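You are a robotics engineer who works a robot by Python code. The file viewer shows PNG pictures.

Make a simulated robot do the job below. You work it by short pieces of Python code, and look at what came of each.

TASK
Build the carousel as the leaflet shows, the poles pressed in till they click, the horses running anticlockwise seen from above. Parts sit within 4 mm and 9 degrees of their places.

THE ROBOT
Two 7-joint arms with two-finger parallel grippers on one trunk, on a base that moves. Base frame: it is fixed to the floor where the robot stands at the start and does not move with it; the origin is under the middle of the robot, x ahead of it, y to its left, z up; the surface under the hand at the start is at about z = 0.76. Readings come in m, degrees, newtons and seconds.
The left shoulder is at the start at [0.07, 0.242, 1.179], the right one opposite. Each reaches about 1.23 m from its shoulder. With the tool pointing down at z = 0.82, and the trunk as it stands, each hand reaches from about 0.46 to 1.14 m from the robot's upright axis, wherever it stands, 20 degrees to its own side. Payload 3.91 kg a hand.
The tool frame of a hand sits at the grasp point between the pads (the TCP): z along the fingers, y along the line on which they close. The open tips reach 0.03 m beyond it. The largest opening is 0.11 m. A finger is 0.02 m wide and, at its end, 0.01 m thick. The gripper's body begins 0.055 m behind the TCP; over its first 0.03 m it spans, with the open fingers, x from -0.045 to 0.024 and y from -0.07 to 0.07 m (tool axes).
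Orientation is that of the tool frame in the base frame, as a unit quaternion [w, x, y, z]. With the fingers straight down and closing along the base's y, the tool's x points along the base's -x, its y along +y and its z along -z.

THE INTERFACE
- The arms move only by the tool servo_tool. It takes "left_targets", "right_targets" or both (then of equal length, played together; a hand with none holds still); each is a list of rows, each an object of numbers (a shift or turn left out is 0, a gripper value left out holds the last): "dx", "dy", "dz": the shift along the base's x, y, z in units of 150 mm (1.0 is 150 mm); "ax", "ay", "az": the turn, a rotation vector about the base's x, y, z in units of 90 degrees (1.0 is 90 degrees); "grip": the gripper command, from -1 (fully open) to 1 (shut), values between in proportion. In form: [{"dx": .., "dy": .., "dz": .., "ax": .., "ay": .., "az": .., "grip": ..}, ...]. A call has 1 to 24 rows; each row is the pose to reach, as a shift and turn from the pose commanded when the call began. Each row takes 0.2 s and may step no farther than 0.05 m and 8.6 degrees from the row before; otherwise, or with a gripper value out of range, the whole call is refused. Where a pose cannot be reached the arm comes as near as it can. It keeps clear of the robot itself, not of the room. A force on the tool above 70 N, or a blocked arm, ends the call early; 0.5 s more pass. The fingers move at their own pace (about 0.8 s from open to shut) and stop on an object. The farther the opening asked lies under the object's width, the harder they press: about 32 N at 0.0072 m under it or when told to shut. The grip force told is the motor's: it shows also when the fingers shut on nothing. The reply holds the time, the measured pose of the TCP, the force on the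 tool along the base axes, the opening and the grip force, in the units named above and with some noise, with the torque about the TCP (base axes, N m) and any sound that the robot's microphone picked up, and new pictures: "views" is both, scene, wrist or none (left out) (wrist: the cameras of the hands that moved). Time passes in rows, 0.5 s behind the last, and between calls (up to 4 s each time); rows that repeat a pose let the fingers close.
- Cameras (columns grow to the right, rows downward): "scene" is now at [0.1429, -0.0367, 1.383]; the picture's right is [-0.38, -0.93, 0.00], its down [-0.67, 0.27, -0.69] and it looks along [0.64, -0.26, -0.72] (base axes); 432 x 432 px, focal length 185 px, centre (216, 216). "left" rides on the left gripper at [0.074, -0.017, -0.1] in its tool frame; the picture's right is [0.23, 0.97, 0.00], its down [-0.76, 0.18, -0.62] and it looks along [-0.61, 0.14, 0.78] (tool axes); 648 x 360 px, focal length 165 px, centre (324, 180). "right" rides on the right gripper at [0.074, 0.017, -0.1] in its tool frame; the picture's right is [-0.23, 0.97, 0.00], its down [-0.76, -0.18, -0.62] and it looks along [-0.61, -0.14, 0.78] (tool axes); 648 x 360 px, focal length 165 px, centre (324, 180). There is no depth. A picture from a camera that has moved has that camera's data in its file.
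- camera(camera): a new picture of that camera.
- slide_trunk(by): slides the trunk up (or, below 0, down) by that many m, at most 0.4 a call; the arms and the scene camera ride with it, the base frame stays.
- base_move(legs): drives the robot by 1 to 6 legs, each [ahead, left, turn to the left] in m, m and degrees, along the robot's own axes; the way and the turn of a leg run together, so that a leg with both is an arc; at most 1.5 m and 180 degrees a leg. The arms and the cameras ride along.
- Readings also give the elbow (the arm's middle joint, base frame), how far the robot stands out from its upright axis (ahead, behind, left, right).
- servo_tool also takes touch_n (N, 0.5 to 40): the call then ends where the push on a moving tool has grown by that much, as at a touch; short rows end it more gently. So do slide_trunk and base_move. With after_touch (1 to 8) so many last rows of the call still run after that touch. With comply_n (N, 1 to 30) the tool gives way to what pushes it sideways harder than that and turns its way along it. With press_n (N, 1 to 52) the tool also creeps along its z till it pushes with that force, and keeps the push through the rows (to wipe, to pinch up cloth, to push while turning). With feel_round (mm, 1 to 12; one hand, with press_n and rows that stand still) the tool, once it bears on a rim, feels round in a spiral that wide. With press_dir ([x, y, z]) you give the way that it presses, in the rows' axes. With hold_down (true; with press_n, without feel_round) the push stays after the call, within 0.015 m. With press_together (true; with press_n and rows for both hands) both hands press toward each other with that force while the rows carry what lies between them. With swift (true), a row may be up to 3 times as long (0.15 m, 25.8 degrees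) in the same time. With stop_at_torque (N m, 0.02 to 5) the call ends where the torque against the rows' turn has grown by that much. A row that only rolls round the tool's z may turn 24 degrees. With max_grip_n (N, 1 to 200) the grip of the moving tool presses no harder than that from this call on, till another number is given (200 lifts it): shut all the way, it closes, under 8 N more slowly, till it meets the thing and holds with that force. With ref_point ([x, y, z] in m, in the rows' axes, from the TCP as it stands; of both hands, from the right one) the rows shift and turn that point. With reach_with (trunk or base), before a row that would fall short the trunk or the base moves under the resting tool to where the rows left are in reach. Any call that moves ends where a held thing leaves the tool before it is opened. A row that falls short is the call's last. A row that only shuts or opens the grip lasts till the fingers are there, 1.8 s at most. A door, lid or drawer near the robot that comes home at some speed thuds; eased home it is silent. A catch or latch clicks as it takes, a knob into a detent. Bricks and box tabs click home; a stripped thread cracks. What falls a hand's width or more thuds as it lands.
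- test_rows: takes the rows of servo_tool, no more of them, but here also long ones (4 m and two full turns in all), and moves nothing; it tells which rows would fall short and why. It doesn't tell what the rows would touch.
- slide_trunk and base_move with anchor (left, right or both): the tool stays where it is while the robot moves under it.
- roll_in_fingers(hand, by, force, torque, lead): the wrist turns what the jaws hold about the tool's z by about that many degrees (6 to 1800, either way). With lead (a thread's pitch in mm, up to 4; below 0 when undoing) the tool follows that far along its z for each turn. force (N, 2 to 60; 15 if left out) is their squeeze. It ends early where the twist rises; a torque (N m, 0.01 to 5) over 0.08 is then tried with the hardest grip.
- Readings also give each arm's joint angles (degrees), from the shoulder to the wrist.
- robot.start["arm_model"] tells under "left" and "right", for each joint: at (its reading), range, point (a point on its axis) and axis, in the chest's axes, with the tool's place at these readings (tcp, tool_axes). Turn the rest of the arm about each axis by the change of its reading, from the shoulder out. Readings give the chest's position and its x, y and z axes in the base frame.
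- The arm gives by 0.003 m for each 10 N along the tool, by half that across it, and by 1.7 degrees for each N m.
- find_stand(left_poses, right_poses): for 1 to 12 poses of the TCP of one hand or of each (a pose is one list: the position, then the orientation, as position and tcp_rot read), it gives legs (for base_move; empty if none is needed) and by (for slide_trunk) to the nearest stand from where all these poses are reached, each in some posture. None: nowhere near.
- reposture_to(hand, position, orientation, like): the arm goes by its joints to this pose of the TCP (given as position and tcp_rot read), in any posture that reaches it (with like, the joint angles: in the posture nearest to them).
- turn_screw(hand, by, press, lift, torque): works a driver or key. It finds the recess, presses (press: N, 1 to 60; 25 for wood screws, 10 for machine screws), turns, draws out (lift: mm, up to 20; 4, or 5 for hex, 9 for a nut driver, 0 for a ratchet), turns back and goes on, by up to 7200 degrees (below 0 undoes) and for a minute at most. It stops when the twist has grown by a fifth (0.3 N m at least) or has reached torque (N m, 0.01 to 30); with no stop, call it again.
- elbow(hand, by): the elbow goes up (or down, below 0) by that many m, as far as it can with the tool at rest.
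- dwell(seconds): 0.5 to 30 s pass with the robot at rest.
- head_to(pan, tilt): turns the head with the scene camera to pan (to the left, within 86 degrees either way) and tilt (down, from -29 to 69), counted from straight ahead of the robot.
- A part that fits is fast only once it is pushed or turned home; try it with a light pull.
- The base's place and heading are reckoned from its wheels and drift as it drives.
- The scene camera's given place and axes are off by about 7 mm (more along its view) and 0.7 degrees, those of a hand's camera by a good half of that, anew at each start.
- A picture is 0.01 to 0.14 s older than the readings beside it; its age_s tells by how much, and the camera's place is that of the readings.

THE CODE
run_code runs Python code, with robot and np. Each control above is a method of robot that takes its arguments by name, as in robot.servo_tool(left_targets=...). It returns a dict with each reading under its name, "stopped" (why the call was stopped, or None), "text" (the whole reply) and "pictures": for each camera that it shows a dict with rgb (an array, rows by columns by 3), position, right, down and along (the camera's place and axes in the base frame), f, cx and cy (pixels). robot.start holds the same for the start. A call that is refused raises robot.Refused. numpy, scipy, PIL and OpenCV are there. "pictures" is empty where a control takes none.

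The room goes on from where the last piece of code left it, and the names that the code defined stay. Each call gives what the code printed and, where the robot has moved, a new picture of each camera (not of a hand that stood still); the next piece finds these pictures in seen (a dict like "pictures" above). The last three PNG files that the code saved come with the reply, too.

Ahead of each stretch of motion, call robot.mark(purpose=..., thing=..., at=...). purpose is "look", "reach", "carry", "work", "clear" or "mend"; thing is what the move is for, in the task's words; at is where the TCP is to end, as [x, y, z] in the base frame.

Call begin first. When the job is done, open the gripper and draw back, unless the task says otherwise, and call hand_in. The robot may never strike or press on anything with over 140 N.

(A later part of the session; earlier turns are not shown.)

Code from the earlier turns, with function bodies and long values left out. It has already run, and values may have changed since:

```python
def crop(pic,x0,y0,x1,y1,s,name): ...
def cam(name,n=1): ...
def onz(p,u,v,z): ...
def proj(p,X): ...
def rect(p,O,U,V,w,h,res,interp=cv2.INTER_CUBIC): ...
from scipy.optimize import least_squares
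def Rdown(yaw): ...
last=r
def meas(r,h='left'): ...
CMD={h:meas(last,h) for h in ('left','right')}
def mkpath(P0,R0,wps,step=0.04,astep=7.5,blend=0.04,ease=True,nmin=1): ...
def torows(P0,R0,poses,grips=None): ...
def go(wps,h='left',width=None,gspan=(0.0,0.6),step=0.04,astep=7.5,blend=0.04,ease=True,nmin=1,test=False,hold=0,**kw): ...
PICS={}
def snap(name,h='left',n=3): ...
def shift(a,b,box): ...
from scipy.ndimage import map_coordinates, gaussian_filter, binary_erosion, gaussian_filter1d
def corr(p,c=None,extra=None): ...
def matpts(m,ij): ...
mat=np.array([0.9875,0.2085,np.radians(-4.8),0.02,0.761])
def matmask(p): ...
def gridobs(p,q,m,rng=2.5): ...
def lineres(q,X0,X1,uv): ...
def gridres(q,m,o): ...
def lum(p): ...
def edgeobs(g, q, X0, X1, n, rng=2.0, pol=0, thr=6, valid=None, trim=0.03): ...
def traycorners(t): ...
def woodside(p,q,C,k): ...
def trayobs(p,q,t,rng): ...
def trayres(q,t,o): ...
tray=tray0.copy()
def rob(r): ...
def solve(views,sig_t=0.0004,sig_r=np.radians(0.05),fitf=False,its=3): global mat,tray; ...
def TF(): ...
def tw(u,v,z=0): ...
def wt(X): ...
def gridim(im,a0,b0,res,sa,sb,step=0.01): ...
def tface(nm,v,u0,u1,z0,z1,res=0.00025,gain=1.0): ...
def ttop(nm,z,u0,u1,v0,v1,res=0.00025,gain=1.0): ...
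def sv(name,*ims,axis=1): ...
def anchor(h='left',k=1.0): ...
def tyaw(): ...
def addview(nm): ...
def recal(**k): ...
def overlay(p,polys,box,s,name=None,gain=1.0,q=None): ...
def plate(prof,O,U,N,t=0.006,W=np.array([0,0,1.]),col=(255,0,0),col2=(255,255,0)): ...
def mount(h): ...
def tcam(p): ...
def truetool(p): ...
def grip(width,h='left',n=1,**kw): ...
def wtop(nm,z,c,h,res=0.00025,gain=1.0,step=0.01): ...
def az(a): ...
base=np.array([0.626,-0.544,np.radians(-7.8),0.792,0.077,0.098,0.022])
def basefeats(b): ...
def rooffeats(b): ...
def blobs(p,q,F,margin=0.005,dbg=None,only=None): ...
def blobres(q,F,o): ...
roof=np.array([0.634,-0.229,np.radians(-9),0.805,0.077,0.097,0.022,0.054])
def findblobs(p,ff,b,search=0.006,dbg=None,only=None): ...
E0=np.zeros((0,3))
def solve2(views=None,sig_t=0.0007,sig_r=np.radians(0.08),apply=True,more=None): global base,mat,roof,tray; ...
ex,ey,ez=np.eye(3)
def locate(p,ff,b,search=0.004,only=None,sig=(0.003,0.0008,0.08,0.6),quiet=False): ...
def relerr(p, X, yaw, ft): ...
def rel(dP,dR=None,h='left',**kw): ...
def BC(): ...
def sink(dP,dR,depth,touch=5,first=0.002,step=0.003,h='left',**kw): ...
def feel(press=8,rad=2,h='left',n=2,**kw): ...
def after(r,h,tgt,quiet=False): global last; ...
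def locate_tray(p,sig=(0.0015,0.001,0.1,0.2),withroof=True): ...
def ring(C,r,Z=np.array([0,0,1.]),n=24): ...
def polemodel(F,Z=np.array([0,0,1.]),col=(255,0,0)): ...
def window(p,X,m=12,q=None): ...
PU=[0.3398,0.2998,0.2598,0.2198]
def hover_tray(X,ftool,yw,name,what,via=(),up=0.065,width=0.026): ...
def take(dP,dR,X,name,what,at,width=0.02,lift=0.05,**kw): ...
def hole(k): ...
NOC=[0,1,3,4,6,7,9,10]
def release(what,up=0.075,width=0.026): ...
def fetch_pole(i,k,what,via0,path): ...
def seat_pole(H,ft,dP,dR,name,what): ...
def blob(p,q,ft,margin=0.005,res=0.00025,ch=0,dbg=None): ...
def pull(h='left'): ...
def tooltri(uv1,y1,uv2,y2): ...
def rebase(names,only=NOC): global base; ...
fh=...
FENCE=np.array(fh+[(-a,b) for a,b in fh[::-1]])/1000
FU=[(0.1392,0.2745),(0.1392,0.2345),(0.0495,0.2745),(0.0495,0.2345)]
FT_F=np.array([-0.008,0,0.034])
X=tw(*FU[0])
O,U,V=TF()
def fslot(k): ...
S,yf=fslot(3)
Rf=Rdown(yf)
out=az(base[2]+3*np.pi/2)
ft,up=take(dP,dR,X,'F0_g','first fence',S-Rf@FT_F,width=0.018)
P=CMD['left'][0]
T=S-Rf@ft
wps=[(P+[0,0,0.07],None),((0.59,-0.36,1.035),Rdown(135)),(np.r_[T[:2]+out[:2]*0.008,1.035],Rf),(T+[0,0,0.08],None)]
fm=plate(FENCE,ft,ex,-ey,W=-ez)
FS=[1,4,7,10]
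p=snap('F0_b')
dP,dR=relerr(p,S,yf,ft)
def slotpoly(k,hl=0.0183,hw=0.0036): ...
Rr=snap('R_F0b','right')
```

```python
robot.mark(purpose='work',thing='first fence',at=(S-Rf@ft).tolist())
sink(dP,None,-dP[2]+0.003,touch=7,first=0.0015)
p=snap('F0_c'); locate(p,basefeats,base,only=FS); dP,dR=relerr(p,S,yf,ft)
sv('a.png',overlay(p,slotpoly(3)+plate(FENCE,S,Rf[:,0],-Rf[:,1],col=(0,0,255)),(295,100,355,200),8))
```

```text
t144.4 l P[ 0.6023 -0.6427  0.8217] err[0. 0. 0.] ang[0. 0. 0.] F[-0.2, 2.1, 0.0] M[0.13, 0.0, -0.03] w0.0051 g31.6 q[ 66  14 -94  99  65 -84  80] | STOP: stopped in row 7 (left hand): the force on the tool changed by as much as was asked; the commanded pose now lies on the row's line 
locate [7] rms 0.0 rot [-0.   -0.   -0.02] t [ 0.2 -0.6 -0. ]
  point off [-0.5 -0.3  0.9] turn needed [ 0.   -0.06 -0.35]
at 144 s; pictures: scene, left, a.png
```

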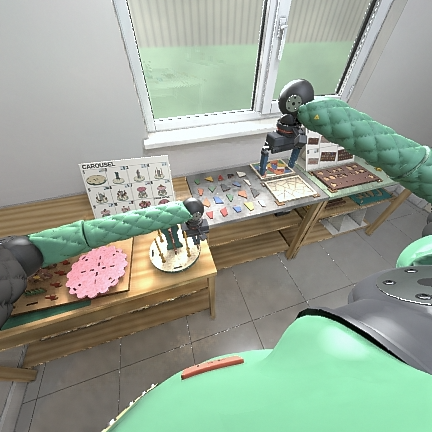

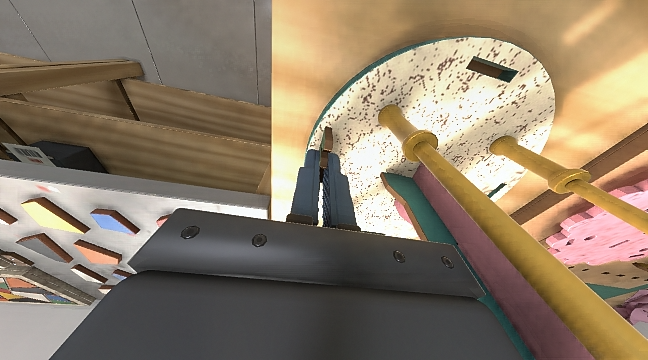

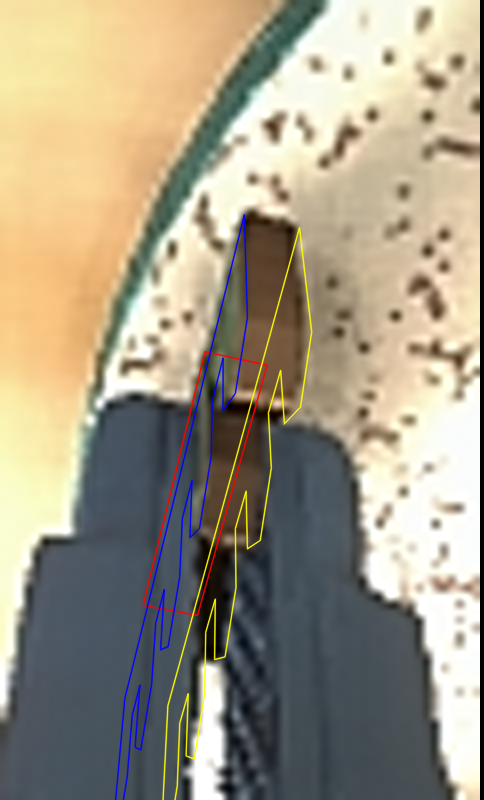

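```python
TSLOT=[(u,0.0445,0.0086,0.0036,'r') for u in (0.0279,0.0719,0.1178,0.1618)]+[(u,0.0446,0.0045,0.0045,'c') for u in PU]+[(0.1392,0.2745,0.0183,0.0036,'r')]
def trayfeats(b): return [(tw(u,v)+[b[0],b[1],0],tray[2]+np.pi/2,hl,hw,k) for u,v,hl,hw,k in TSLOT]
ROOF_IN=True
def locate_tray(p,sig=(0.0015,0.001,0.1,0.2)):
    sg=np.r_[np.radians([sig[2],sig[2],sig[3]]),sig[0],sig[0],sig[1]]; x=np.zeros(6); p['extra']=x
    ro=findblobs(p,rooffeats,roof,0.003) if ROOF_IN else E0; F=rooffeats(roof)
    so=findblobs(p,trayfeats,np.zeros(2),0.003); FT=trayfeats(np.zeros(2))
    for rng in (3,2,1.3):
        q=corr(p,None,x); o=gridobs(p,q,mat,rng); t=trayobs(p,q,tray,rng)
        def f(x):
            q=corr(p,None,x); return np.r_[rob(np.r_[gridres(q,mat,o)/0.25 if len(o) else [],trayres(q,tray,t)/0.25,blobres(q,F,ro)/0.15,blobres(q,FT,so)/0.25]),x/sg]
        x=least_squares(f,x,x_scale=0.001).x
    p['extra']=x; print('locate_tray',len(o),len(t),len(ro),len(so),'rms',np.sqrt((f(x)**2).mean()).round(2),'rot',np.degrees(x[:3]).round(2),'t',(x[3:]*1000).round(1))
def fit_inhand(p,segs,ft,rng=2.5,ch=None):
    q=tcam(p); g=lum(p) if ch is None else p['rgb'][...,ch].astype(float); x=np.zeros(2); segs=[(np.array(a),np.array(b),n) for a,b,n in segs]
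    for r_ in (rng,1.2):
        d=ft+np.r_[x,0]; obs=[(a,b,edgeobs(g,q,a+d,b+d,n,r_,0,8,trim=0.15)) for a,b,n in segs]
        def f(x):
            d=ft+np.r_[x,0]
            return np.r_[np.concatenate([rob(lineres(q,a+d+(b-a)*o[:,:1],a+d+(b-a)*o[:,1:2],o[:,2:4])/0.25) for a,b,o in obs if len(o)]+[[]]),x/0.002]
        x=least_squares(f,x,x_scale=0.001).x
    print('in hand: shift',(x*1000).round(2),[len(o) for a,b,o in obs],'rms',np.sqrt((f(x)**2).mean()).round(2)); return ft+np.r_[x,0]
FSEG=[((0.0345,-0.003,0),(0.0345,0.003,0),2),((0.0345,0.003,0),(0.0345,0.003,-0.024),4),((0.0345,-0.003,0),(0.005,-0.003,0),3)]
for n in ['F0_a','F0_b']: fit_inhand(PICS[n],FSEG,ft)
def leave_fence(k,what):
    out=az(base[2]+k*np.pi/2); P=meas(last)[0]
    robot.mark(purpose='clear',thing=what,at=[P[0],P[1],1.01]); grip(0.018); P,R=CMD['left']
    return [(P+[0,0,0.04],R),(np.r_[P[:2]+out[:2]*0.008,1.02],R)]
v=leave_fence(3,'first fence')
X=tw(*FU[1])
dP,dR=hover_tray(X,FT_F,tyaw()+180,'F1_h','second fence',via=v+[((0.60,-0.38,1.02),Rdown(205))],up=0.055,width=0.024)
p=PICS['F1_h']
sv('a.png',overlay(p,plate(FENCE,X,U,V),(280,60,380,200),8,gain=1.2))
```

```text
in hand: shift [ 0.19 -0.54] [2, 4, 3] rms 0.99
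in hand: shift [ 0.26 -0.2 ] [2, 4, 3] rms 0.92
t145.2 l P[ 0.6015 -0.644   0.8211] err[-0.8 -1.3 -0.6] ang[0.01 0.11 0.  ] F[0.7, -0.8, 0.2] M[0.02, 0.01, 0.01] w0.0186 g0.0 q[ 66  14 -94  99  65 -84  80]  
t150.4 l P[ 0.6246 -0.0091  0.8745] err[-1.3  1.4  1. ] ang[ 0.15 -0.17 -0.16] F[-0.6, 0.2, -0.2] M[0.0, 0.01, 0.0] w0.0242 g0.0 q[ 59  72 -79 109  75 -75 118]  
locate_tray 121 34 0 2 rms 0.74 rot [-0.1  -0.09  0.03] t [ 0.9 -0.4  0.6]
  point off [-0.2  1.9 56.1] turn needed [0.04 0.2  0.14]
at 150 s; pictures: scene, left, a.png
```

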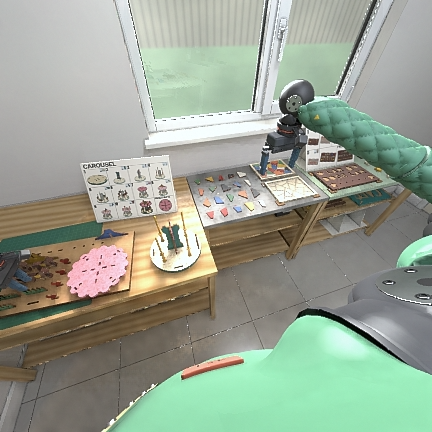

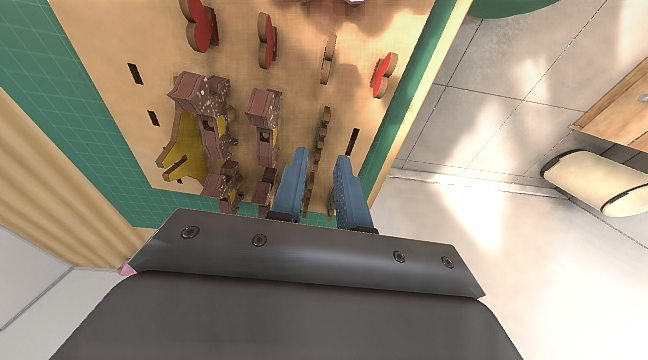

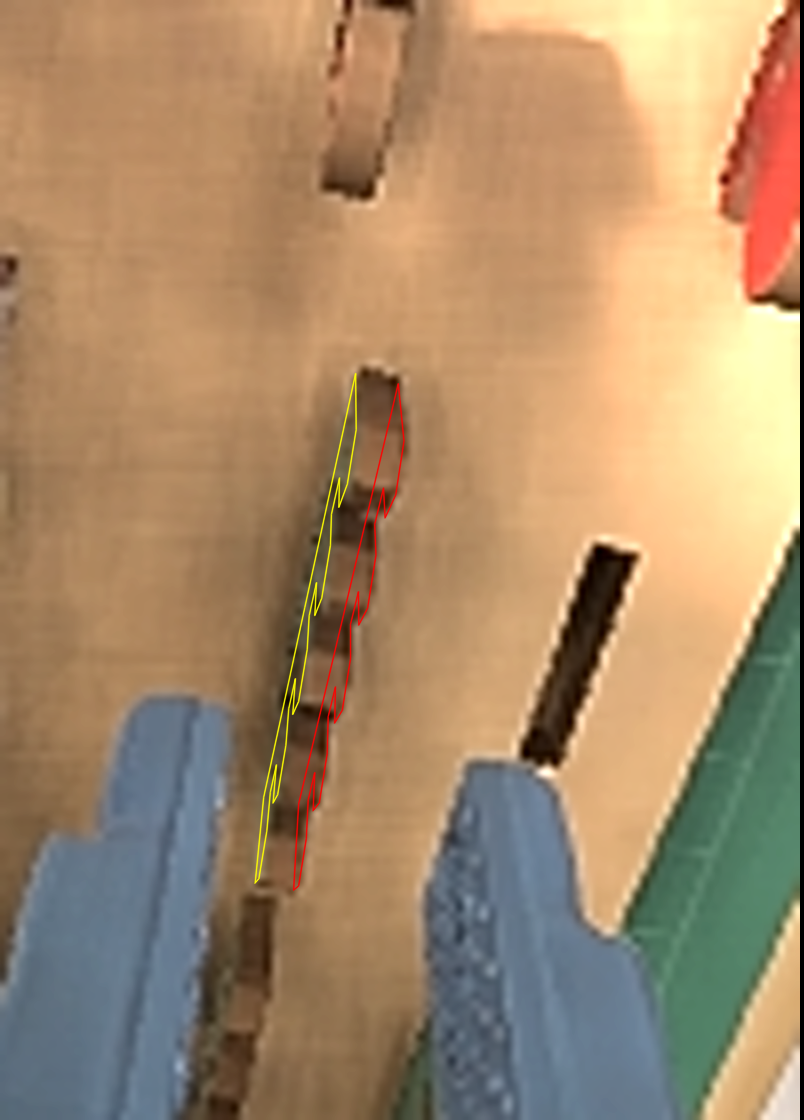

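```python
RIM=0.1152
def rimobs(p,q,rng=2.0,r=None):
    r=r or RIM; g=gaussian_filter(p['rgb'][...,2].astype(float),0.4); out=[]; C=BC()
    for a in np.radians(np.arange(0,360,5)):
        A=C+r*az(a-0.03); B=C+r*az(a+0.03)
        pin=proj(q,np.array([C+(r-d)*az(a+e) for d in (0.002,0.004,0.006) for e in (-0.03,0,0.03)]))
        if ((A-q['position'])@q['along'])<0.03 or pin.min()<1 or pin[:,0].max()>646 or pin[:,1].max()>358: continue
        ci=np.array([map_coordinates(p['rgb'][...,k].astype(float),[pin[:,1],pin[:,0]],order=1) for k in range(3)]); ci=np.median(ci,1)
        if not(ci[2]>150 and ci[2]>0.8*ci[0] and ci[1]>0.9*ci[0]): continue
        po=proj(q,C+(r+0.004)*az(a)); co=p['rgb'][int(np.clip(po[1]+.5,0,359)),int(np.clip(po[0]+.5,0,647))].astype(float)
        if not((co[0]>1.15*co[2] and co[0]>110 and co[2]>0.4*co[0]) or (co[1]>1.1*co[0] and co[2]>co[0])): continue
        o=edgeobs(g,q,A,B,1,rng,0,15,trim=0)
        if len(o): out.append(np.r_[a,o[0,2:4]])
    return np.array(out).reshape(-1,3)
def rimres(q,o,r):
    if len(o)==0: return np.zeros(0)
    C=BC(); A=np.array([C+r*az(a-0.005) for a in o[:,0]]); B=np.array([C+r*az(a+0.005) for a in o[:,0]])
    return lineres(q,A,B,o[:,1:3])
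def locate2(p,only=FS,sig=(0.003,0.0008,0.08,0.4),quiet=False):
    p['extra']=np.zeros(6); o=findblobs(p,basefeats,base,0.004,only=only); F=basefeats(base)
    sg=np.r_[np.radians([sig[2],sig[2],sig[3]]),sig[0],sig[0],sig[1]]
    x=np.r_[least_squares(lambda x:np.r_[rob(blobres(corr(p,None,x),F,o)/0.15),x/sg],np.zeros(6),x_scale=0.001).x,0]
    for rng in (2.5,1.5):
        ro=rimobs(p,corr(p,None,x[:6]),rng)
        x=least_squares(lambda x:np.r_[rob(blobres(corr(p,None,x[:6]),F,o)/0.15),rob(rimres(corr(p,None,x[:6]),ro,RIM+x[6])/0.35),x[:6]/sg,x[6]/0.0003],x,x_scale=0.001).x
    p['extra']=x[:6]; r=blobres(corr(p),F,o); rr=rimres(corr(p),ro,RIM+x[6])
    if not quiet: print('locate2',o[:,0].astype(int),'rms',np.sqrt((r**2).mean()).round(2) if len(r) else None,'rim',len(ro),np.median(abs(rr)).round(2) if len(rr) else None,'dr',round(x[6]*1000,2),'rot',np.degrees(x[:3]).round(2),'t',(x[3:6]*1000).round(1))
for n in ['E1','F0_a','F0_b','F0_c']:
    q=corr(PICS[n]); ro=rimobs(PICS[n],q,3); rs=[np.linalg.norm(onz(q,u,v,base[3])[:2]-base[:2]) for a,u,v in ro]; print(n,len(ro),np.round(np.percentile(rs,[10,50,90]),4))
```

```text
E1 38 [0.1137 0.1142 0.1149]
F0_a 41 [0.1138 0.1142 0.1145]
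F0_b 31 [0.1139 0.1142 0.1145]
F0_c 17 [0.114  0.1144 0.1145]
at 150 s; pictures: none, as the robot has not moved
```

```python
RIM=0.1142
for n in ['F0_a','F0_b','F0_c']:
    locate2(PICS[n]); _=relerr(PICS[n],S,yf,ft)
def carry_fence(X,dP,dR,k,name,what,mid):
    S,yf=fslot(k); Rf=Rdown(yf); out=az(base[2]+k*np.pi/2)
    ft,up=take(dP,dR,X,name+'_g',what,S-Rf@FT_F,width=0.018)
    P=CMD['left'][0]; anchor(k=0.5); T=S-Rf@ft
    wps=[(P+[0,0,0.075],None)]+mid+[(np.r_[T[:2]+out[:2]*0.012,mid[-1][0][2]],Rf),(T+out*0.003+[0,0,0.08],None),(T+[0,0,0.032],None)]
    t=go(wps,test=True); assert t.startswith('every'),t
    go(wps,step=0.042,blend=0.04,hold=1); print(last['left_elbow'])
    p=snap(name+'_a'); locate2(p); ft2=fit_inhand(p,FSEG,ft); ft=np.r_[ft2[0],0.5*ft2[1],ft[2]]
    dP,dR=relerr(p,S+[0,0,0.016],yf,ft); fm=plate(FENCE,ft,ex,-ey,W=-ez)
    sv('a.png',overlay(p,fm,(295,100,355,200),8,q=tcam(p)),overlay(p,slotpoly(k),(295,100,355,200),8))
    return S,yf,ft,dP,dR
dP,dR=relerr(PICS['F1_h'],X,tyaw()+180,FT_F)
S,yf,ft,dP,dR=carry_fence(X,dP,dR,0,'F1','second fence',[((0.70,-0.36,1.03),None)])
```

```text
locate2 [ 1  7 10] rms 0.1 rim 41 0.11 dr -0.01 rot [ 0.04  0.   -0.06] t [ 2.7 -0.4 -0.2]
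  point off [ 2.3 -0.1 81.3] turn needed [-0.07  0.27  0.51]
locate2 [1 7] rms 0.04 rim 30 0.09 dr -0.14 rot [-0.06  0.05 -0.1 ] t [ 1.3 -0.3 -0.9]
  point off [ 0.8  1.2 15.5] turn needed [ 0.17 -0.09 -0.33]
locate2 [7] rms 0.03 rim 19 0.09 dr -0.19 rot [-0.03  0.01  0.07] t [ 0.4 -0.  -0.6]
  point off [-0.4  0.3  0.3] turn needed [ 0.03 -0.06 -0.43]
  point off [-0.2  1.9 56.1] turn needed [0.04 0.2  0.14]
t151.6 l P[ 0.6263 -0.0128  0.8167] err[ 0.1 -0.4 -0.7] ang[-0.12 -0.11  0.11] F[0.0, -0.1, 0.1] M[-0.02, 0.0, 0.02] w0.0183 g0.0 q[ 57  70 -82 106  72 -71 119]  
t152.2 l P[ 0.6264 -0.0133  0.8172] err[ 0.2 -0.9 -0.2] ang[-0.03 -0.03  0.11] F[0.2, -0.1, 0.2] M[0.01, -0.03, -0.03] w0.0053 g31.7 q[ 57  70 -82 106  72 -71 119]  
locate_tray 62 17 0 1 rms 0.55 rot [-0.09 -0.14 -0.05] t [ 1.2 -0.7  0.2]
seated foot in tool [-0.0097  0.0001  0.0329] U [1.     0.0053 0.0014] up [ 0.0014  0.0014 -1.    ]
t157.7 l P[ 0.7224 -0.5639  0.8507] err[ 0.2  2.3 -0.2] ang[-0.01 -0.16  0.07] F[-0.9, 0.4, -0.8] M[-0.01, -0.01, -0.02] w0.0056 g32.4 q[ 66  20 -85  91  67 -87 154]  
[0.5219, -0.0984, 1.0876]
locate2 [4] rms 0.03 rim 32 0.09 dr 0.04 rot [-0.02 -0.03 -0.3 ] t [-0.3 -1.1 -0.1]
in hand: shift [ 1.1  -0.32] [2, 4, 3] rms 0.87
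  point off [ 0.9  0.7 15.8] turn needed [0.04 0.27 0.2 ]
at 158 s; pictures: scene, left, a.png
```

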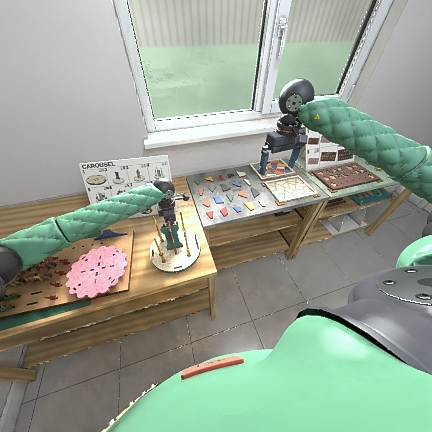

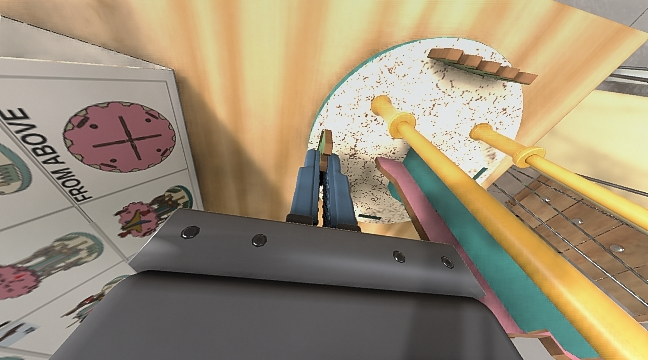

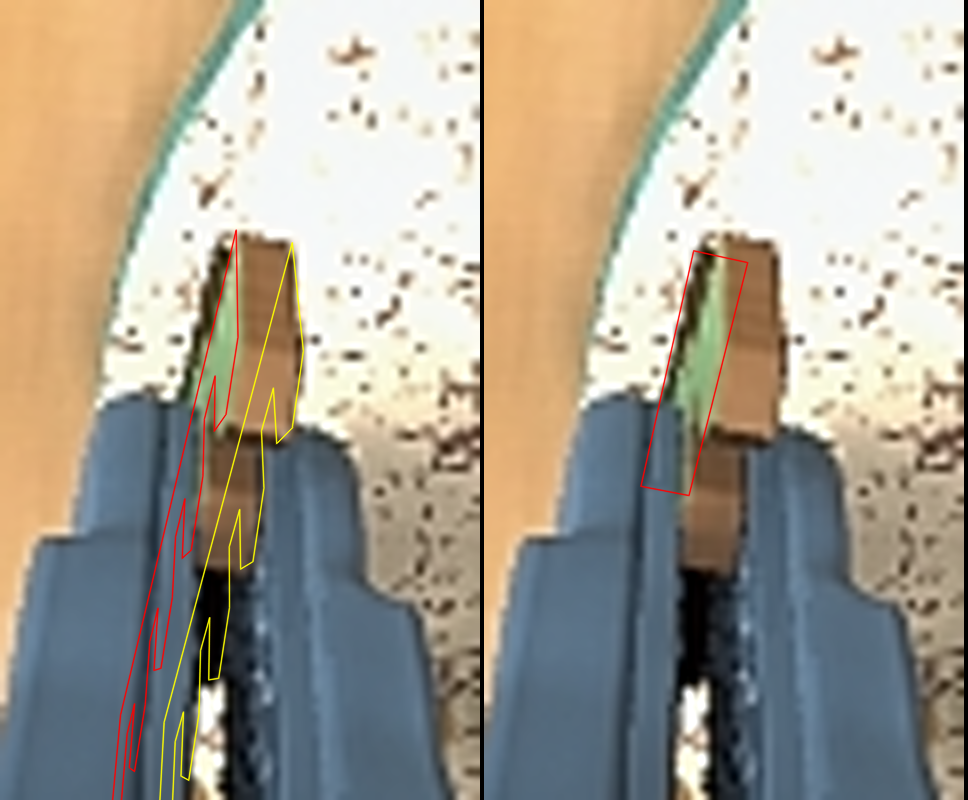

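```python
def slotview(p,k,res=0.00008):
    S,yf=fslot(k); Rf=Rdown(yf); U=-Rf[:,0]; V=Rf[:,1]
    im=rect(corr(p),S-0.03*U-0.012*V,V,U,0.024,0.045,res); return gridim(im,-0.012,-0.03,res,1,1,0.005)
sv('a.png',slotview(PICS['F1_a'],0),slotview(PICS['F0_a'],3),slotview(PICS['F0_b'],3),slotview(PICS['F0_b'],2))
```

```text
at 158 s; pictures: a.png
```

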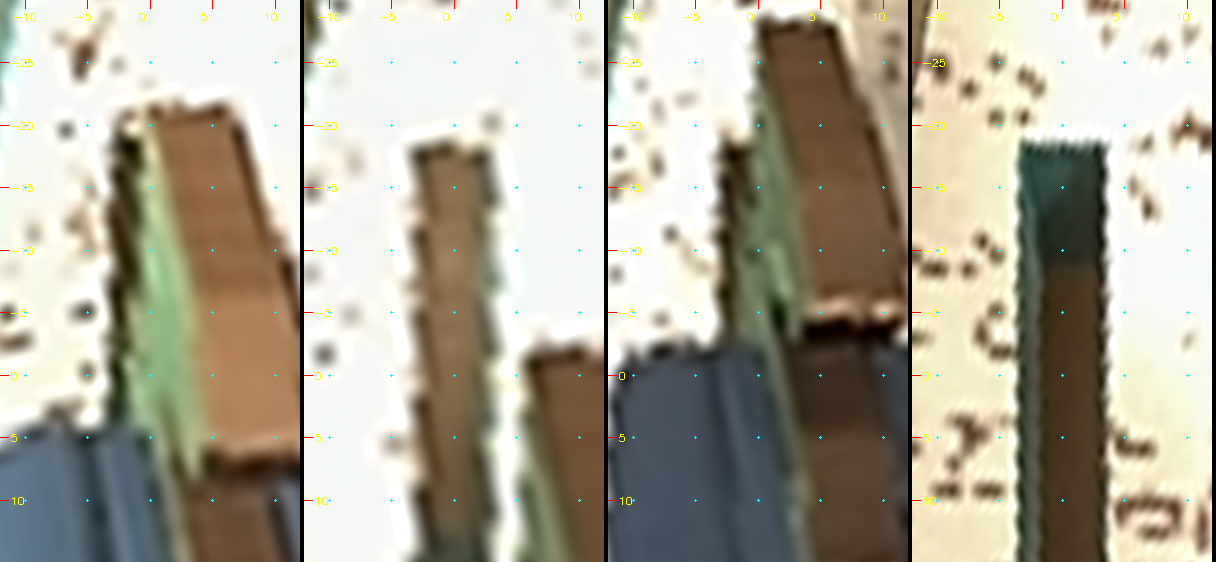

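```python
def seat_fence(S,yf,ft,dP,dR,k,name,what):
    rel(dP,dR,step=0.008); p=snap(name+'_b'); locate2(p); dP,dR=relerr(p,S,yf,ft)
    robot.mark(purpose='work',thing=what,at=(S-Rdown(yf)@ft).tolist())
    sink(dP,None,-dP[2]+0.003,touch=7,first=0.0015)
    p2=snap(name+'_c'); locate2(p2); dP,dR=relerr(p2,S,yf,ft); Rf=Rdown(yf)
    sv('a.png',slotview(p,k),overlay(p2,slotpoly(k)+plate(FENCE,S,Rf[:,0],-Rf[:,1],col=(0,0,255)),(295,110,355,180),8))
    return dP,dR
dP,dR=seat_fence(S,yf,ft,dP,dR,0,'F1','second fence')
```

```text
t159.1 l P[ 0.7219 -0.5667  0.8351] err[ 0.4  0.2 -0. ] ang[-0.13 -0.34 -0.14] F[0.3, -0.8, -0.1] M[0.0, -0.04, 0.02] w0.0056 g32.7 q[ 65  19 -86  90  66 -86 154]  
locate2 [4] rms 0.05 rim 30 0.09 dr 0.05 rot [ 0.01 -0.01 -0.27] t [ 1.  -1.5  0.2]
  point off [ 1.  -1.4 15.9] turn needed [-0.03  0.15  0.11]
t161.3 l P[ 0.721  -0.5653  0.8186] err[0. 0. 0.] ang[0. 0. 0.] F[-0.6, -1.9, -0.1] M[-0.07, 0.05, -0.03] w0.0056 g31.9 q[ 64  19 -86  89  65 -84 153] | STOP: stopped in row 7 (left hand): the force on the tool changed by as much as was asked; the commanded pose now lies on the row's line 
locate2 [] rms None rim 18 0.13 dr 0.11 rot [ 0.01 -0.05 -0.01] t [ 1.8 -1.8 -0.9]
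  point off [-1.1 -0.1 -1.7] turn needed [ 0.05  0.01 -0.17]
at 161 s; pictures: scene, left, a.png
```

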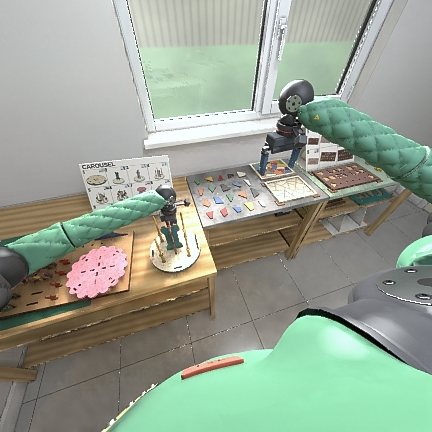

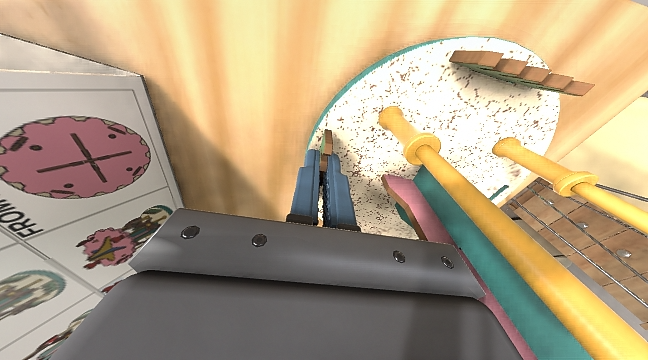

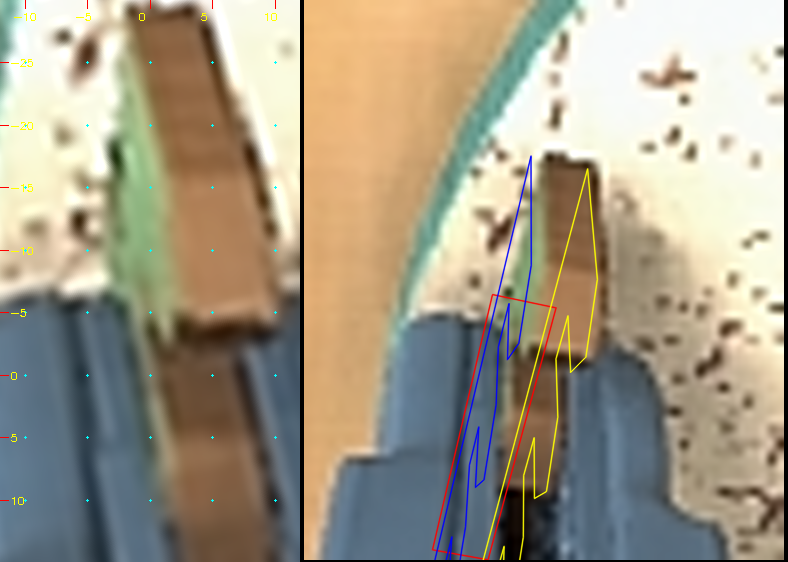

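```python
TSLOT.append((0.1392,0.2345,0.0183,0.0036,'r'))
v=leave_fence(0,'second fence')
X=tw(*FU[2])
dP,dR=hover_tray(X,FT_F,tyaw(),'F2_h','third fence',via=v+[((0.70,-0.36,1.02),Rdown(205)),((0.64,-0.10,0.95),Rdown(130))],up=0.055,width=0.024)
p=PICS['F2_h']; sv('b.png',overlay(p,plate(FENCE,X,U,V),(280,60,380,200),6,gain=1.2))
assert np.linalg.norm(dP[:2])<0.005
S,yf,ft,dP,dR=carry_fence(X,dP,dR,2,'F2','third fence',[((0.54,-0.36,0.97),None)])
```

```text
t162.2 l P[ 0.7223 -0.5649  0.8183] err[ 1.3  0.4 -0.3] ang[0. 0. 0.] F[-0.5, -0.7, -0.4] M[0.01, 0.01, -0.01] w0.0184 g0.2 q[ 64  19 -86  89  65 -85 153]  
t166.2 l P[ 0.6863 -0.2845  0.9987] err[ 3.4  1.3 -1.3] ang[0.   0.   0.19] F[-0.1, -0.2, 0.0] M[0.0, -0.01, -0.01] w0.0234 g0.0 q[ 75  50 -83 112  79 -89  66]  
t170.2 l P[0.6005 0.1002 0.8732] err[-2.8 -0.1 -0.3] ang[-0.31  0.19  0.26] F[0.0, 0.2, -0.5] M[-0.02, -0.03, 0.01] w0.0234 g0.0 q[ 66  80 -89 105  80 -70 -72]  
locate_tray 255 43 0 4 rms 0.78 rot [ 0.05  0.   -0.06] t [ 1.1 -0.1 -1. ]
  point off [-1.4  0.1 55. ] turn needed [ 0.23 -0.12 -0.33]
t171.4 l P[0.6027 0.102  0.8179] err[-2.   2.  -0.6] ang[-0.18 -0.29  0.26] F[-0.1, 0.1, -0.5] M[0.0, 0.01, 0.02] w0.0181 g0.0 q[ 63  77 -91 102  78 -64 -72]  
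t172.2 l P[0.6032 0.1019 0.8177] err[-1.5  1.9 -0.8] ang[-0.33 -0.12  0.26] F[-0.6, -0.3, 0.5] M[0.01, 0.03, -0.01] w0.0052 g32.2 q[ 63  77 -91 102  78 -64 -72]  
locate_tray 167 39 0 1 rms 0.85 rot [ 0.   -0.02 -0.02] t [ 0.6 -0.6  0.9]
seated foot in tool [-0.0087 -0.0012  0.0339] U [-1.e+00 -7.e-04  9.e-04] up [-9.0e-04  4.3e-03 -1.0e+00]
t178.0 l P[ 0.526  -0.5235  0.8536] err[-1.6 -0.1  1.7] ang[-0.41 -0.06  0.07] F[0.8, -0.3, -0.3] M[-0.01, 0.0, -0.01] w0.0052 g31.6 q[ 66  28 -94 118  63 -86  -6]  
[0.4901, -0.0212, 1.0961]
locate2 [4] rms 0.03 rim 20 0.09 dr -0.02 rot [ 0.    0.04 -0.09] t [ 1.6 -0.3 -0.8]
in hand: shift [0.53 0.97] [2, 4, 1] rms 0.37
  point off [ 0.7 -0.2 17.2] turn needed [ 0.27  0.12 -0.05]
at 178 s; pictures: scene, left, b.png, a.png
```

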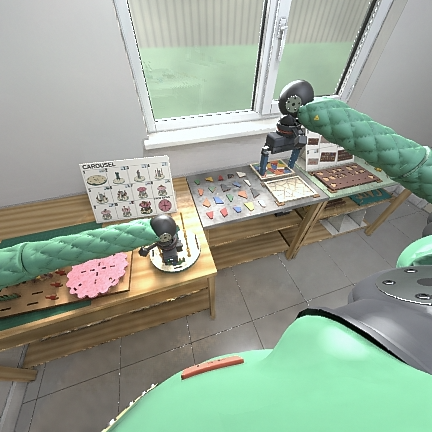

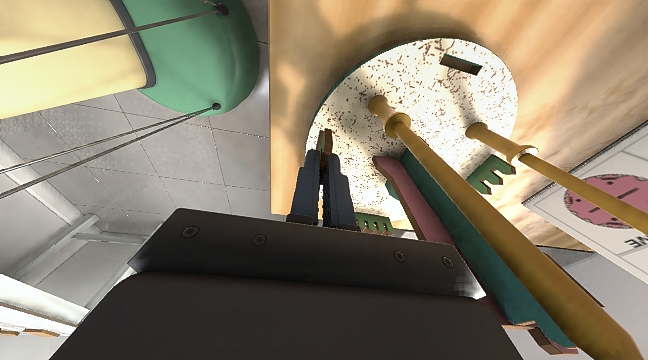

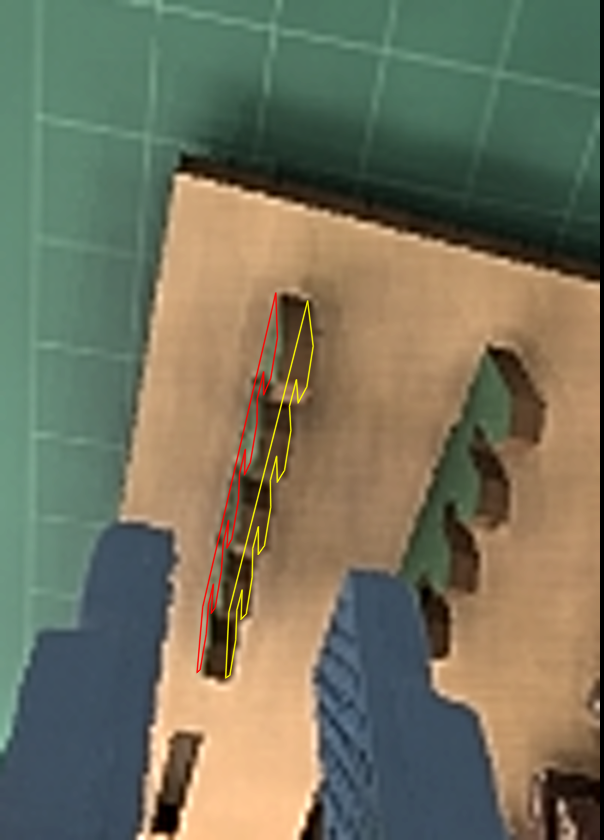

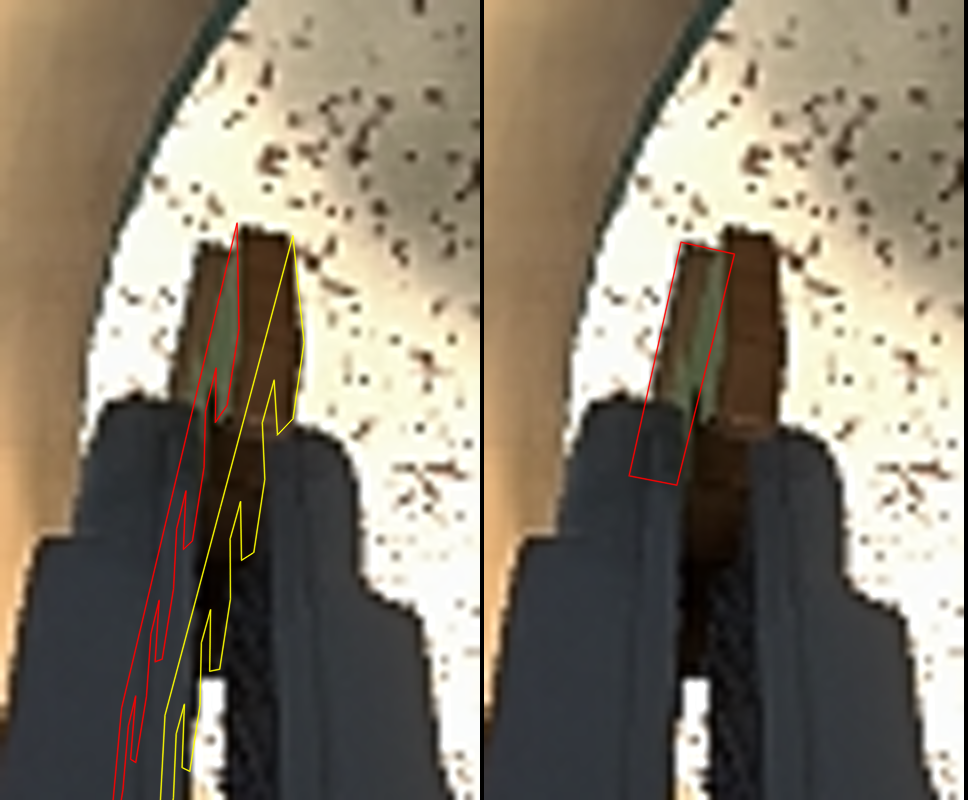

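```python
dP,dR=seat_fence(S,yf,ft,dP,dR,2,'F2','third fence')
```

```text
t179.4 l P[ 0.5266 -0.5251  0.8356] err[-0.3 -1.7  0.8] ang[0.16 0.26 0.12] F[0.6, -0.4, 0.0] M[0.01, -0.02, 0.0] w0.0052 g32.4 q[ 65  28 -95 116  63 -86  -7]  
locate2 [4] rms 0.01 rim 18 0.09 dr -0.13 rot [-0.    0.   -0.07] t [1.7 0.2 0.3]
  point off [ 1.1 -1.5 15.3] turn needed [-0.42 -0.32 -0.06]
t181.7 l P[ 0.5246 -0.5223  0.8193] err[0. 0. 0.] ang[0. 0. 0.] F[-0.7, -1.9, 1.8] M[-0.02, 0.0, -0.02] w0.0052 g32.5 q[ 64  28 -96 116  62 -84  -7] | STOP: stopped in row 7 (left hand): the force on the tool changed by as much as was asked; the commanded pose now lies on the row's line 
locate2 [4] rms 0.02 rim 14 0.08 dr -0.12 rot [ 0.02  0.03 -0.1 ] t [ 0.6 -0.1 -0.4]
  point off [ 0.6  0.6 -0.6] turn needed [ 0.02 -0.44  0.05]
at 182 s; pictures: scene, left, a.png
```

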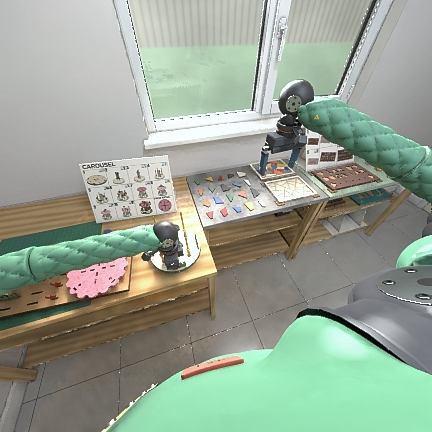

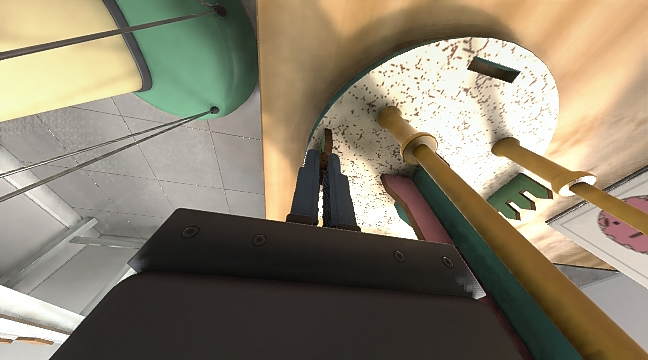

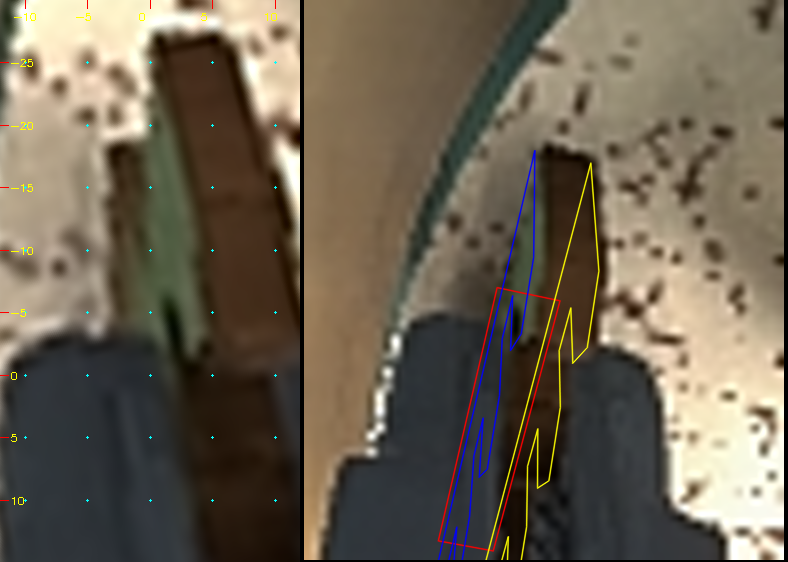

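```python
TSLOT.append((0.0495,0.2745,0.0183,0.0036,'r'))
v=leave_fence(2,'third fence'); v[1]=(v[1][0]-[0,0,0.01],v[1][1])
X=tw(*FU[3])
dP,dR=hover_tray(X,FT_F,tyaw(),'F3_h','fourth fence',via=v+[((0.535,-0.36,1.005),None)],up=0.055,width=0.024)
p=PICS['F3_h']; sv('b.png',overlay(p,plate(FENCE,X,U,V),(280,60,380,200),6,gain=1.2))
assert np.linalg.norm(dP[:2])<0.005
S,yf,ft,dP,dR=carry_fence(X,dP,dR,1,'F3','fourth fence',[((0.64,-0.28,0.95),Rdown(15))])
```

```text
t182.2 l P[ 0.5255 -0.5222  0.819 ] err[ 0.9  0.1 -0.3] ang[ 0.48 -0.19  0.16] F[-0.1, 0.2, -0.1] M[-0.01, -0.04, -0.01] w0.0185 g0.2 q[ 64  28 -96 115  62 -84  -7]  
t187.4 l P[0.6453 0.0929 0.8708] err[ 2.5 -1.  -2.7] ang[-0.1  -0.24 -0.07] F[-0.9, 0.5, 0.9] M[0.0, 0.01, -0.01] w0.0236 g0.1 q[ 67  76 -88 100  80 -71 -73]  
locate_tray 254 57 0 3 rms 0.74 rot [ 0.05 -0.06  0.06] t [ 0.5 -0.3  0.1]
  point off [ 3.1 -1.  53.2] turn needed [0.22 0.25 0.11]
t189.1 l P[0.6407 0.0955 0.8175] err[ 0.8  0.8 -2.8] ang[ 0.01 -0.35 -0.18] F[0.3, -0.2, -0.5] M[0.01, -0.03, 0.0] w0.0181 g0.1 q[ 64  74 -89  98  78 -67 -73]  
t189.9 l P[0.6406 0.0951 0.8178] err[ 0.7  0.4 -2.5] ang[-0.06 -0.26 -0.1 ] F[1.6, -0.9, -0.5] M[-0.01, -0.04, 0.04] w0.0056 g32.1 q[ 64  74 -89  98  78 -67 -73]  
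locate_tray 180 46 0 1 rms 1.0 rot [-0.13 -0.09 -0.05] t [-0.4  0.3  0.9]
seated foot in tool [-0.0081  0.0015  0.0349] U [-1.0e+00  7.0e-04 -2.5e-03] up [ 0.0025  0.003  -1.    ]
t195.3 l P[ 0.6465 -0.444   0.853 ] err[1.6 0.7 0.2] ang[0.13 0.22 0.24] F[0.4, -0.2, -0.7] M[-0.03, 0.0, 0.03] w0.0056 g32.3 q[  71   34  -95  108   70  -80 -111]  
[0.4819, 0.0236, 1.1417]
locate2 [] rms None rim 27 0.06 dr 0.04 rot [-0.01 -0.01  0.08] t [ 1.1 -1.4 -0.2]
in hand: shift [-0.26 -1.75] [2, 4, 0] rms 0.55
  point off [ 1.   1.6 15.3] turn needed [-0.   -0.19 -0.36]
at 195 s; pictures: scene, left, b.png, a.png
```

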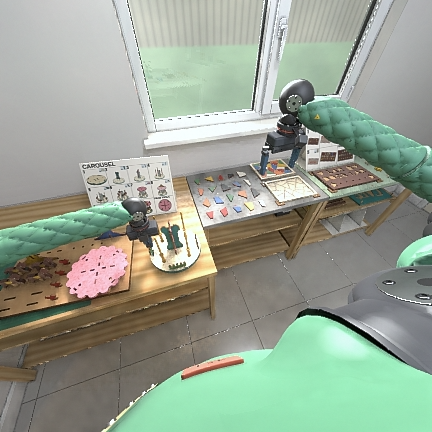

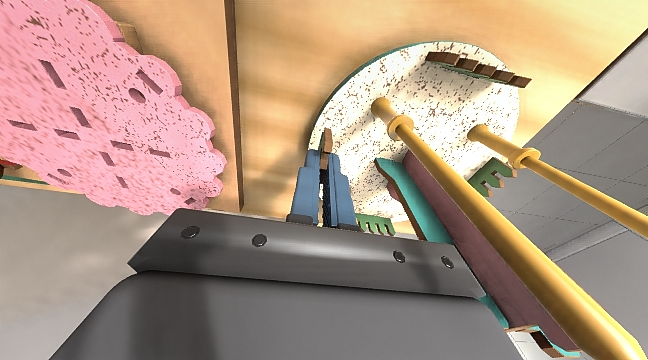

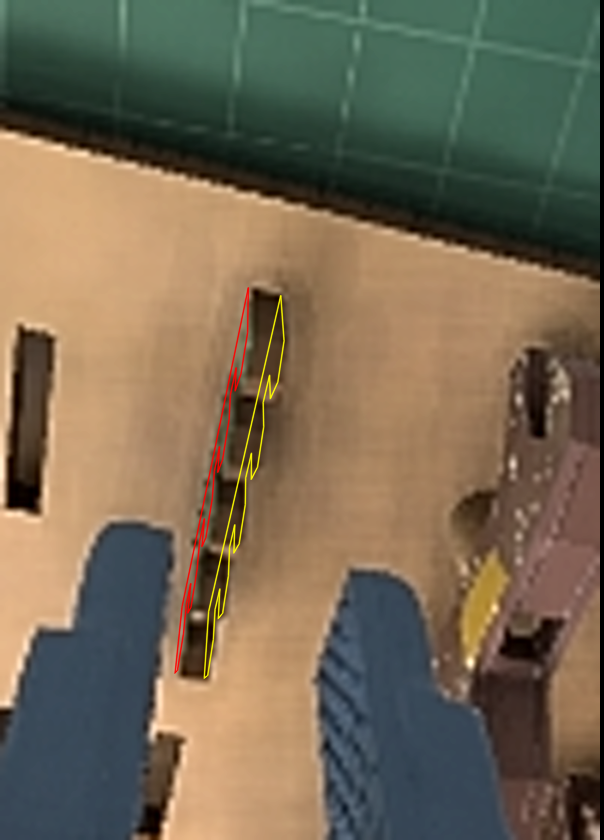

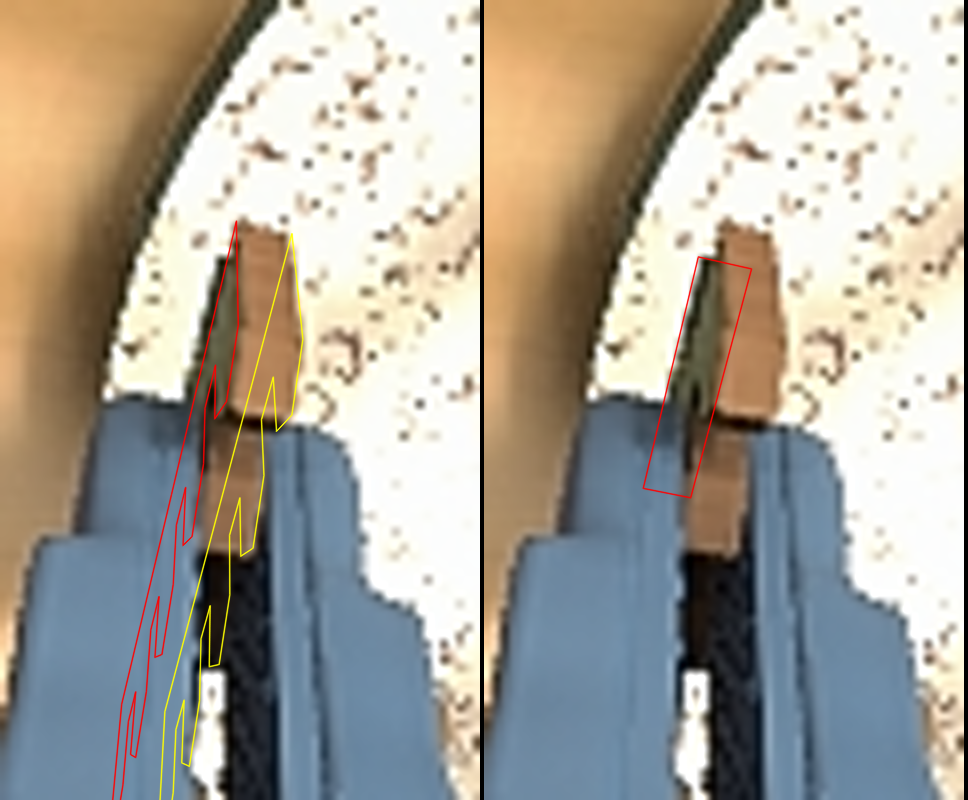

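```python
dP,dR=seat_fence(S,yf,ft,dP,dR,1,'F3','fourth fence')
sv('b.png',*[ttop(n,0.044,0.0,0.2,0.11,0.2,0.0002,1.5) for n in ['F3_h','F2_h','F1_h']],axis=0)
sv('c.png',tface('F2_g',0.186,0.0,0.2,-0.005,0.075,res=0.00014,gain=1.6),tface('F0_g',0.186,0.0,0.2,-0.005,0.075,res=0.00014,gain=1.6),axis=0)
```

```text
t196.4 l P[ 0.6452 -0.4456  0.838 ] err[1.4 0.8 0.4] ang[-0.    0.07  0.14] F[0.3, -0.1, 0.9] M[0.0, 0.01, 0.01] w0.0056 g31.8 q[  70   34  -95  107   69  -80 -112]  
locate2 [] rms None rim 27 0.1 dr -0.0 rot [0.04 0.01 0.04] t [ 0.4 -1.   0.1]
  point off [ 0.7  0.2 17.1] turn needed [0.03 0.22 0.16]
t198.0 l P[ 0.6439 -0.4478  0.8325] err[0. 0. 0.] ang[0. 0. 0.] F[-0.4, 0.7, 0.7] M[-0.01, -0.01, -0.01] w0.0056 g32.5 q[  70   34  -95  107   68  -79 -112] | STOP: stopped in row 5 (left hand): the force on the tool changed by as much as was asked; the commanded pose now lies on the row's line 
locate2 [] rms None rim 24 0.08 dr 0.01 rot [ 0.04 -0.02  0.06] t [ 1.9  0.  -0.2]
  point off [-0.2 -0.9 11.7] turn needed [0.   0.14 0.14]
at 198 s; pictures: scene, left, a.png, b.png, c.png
```

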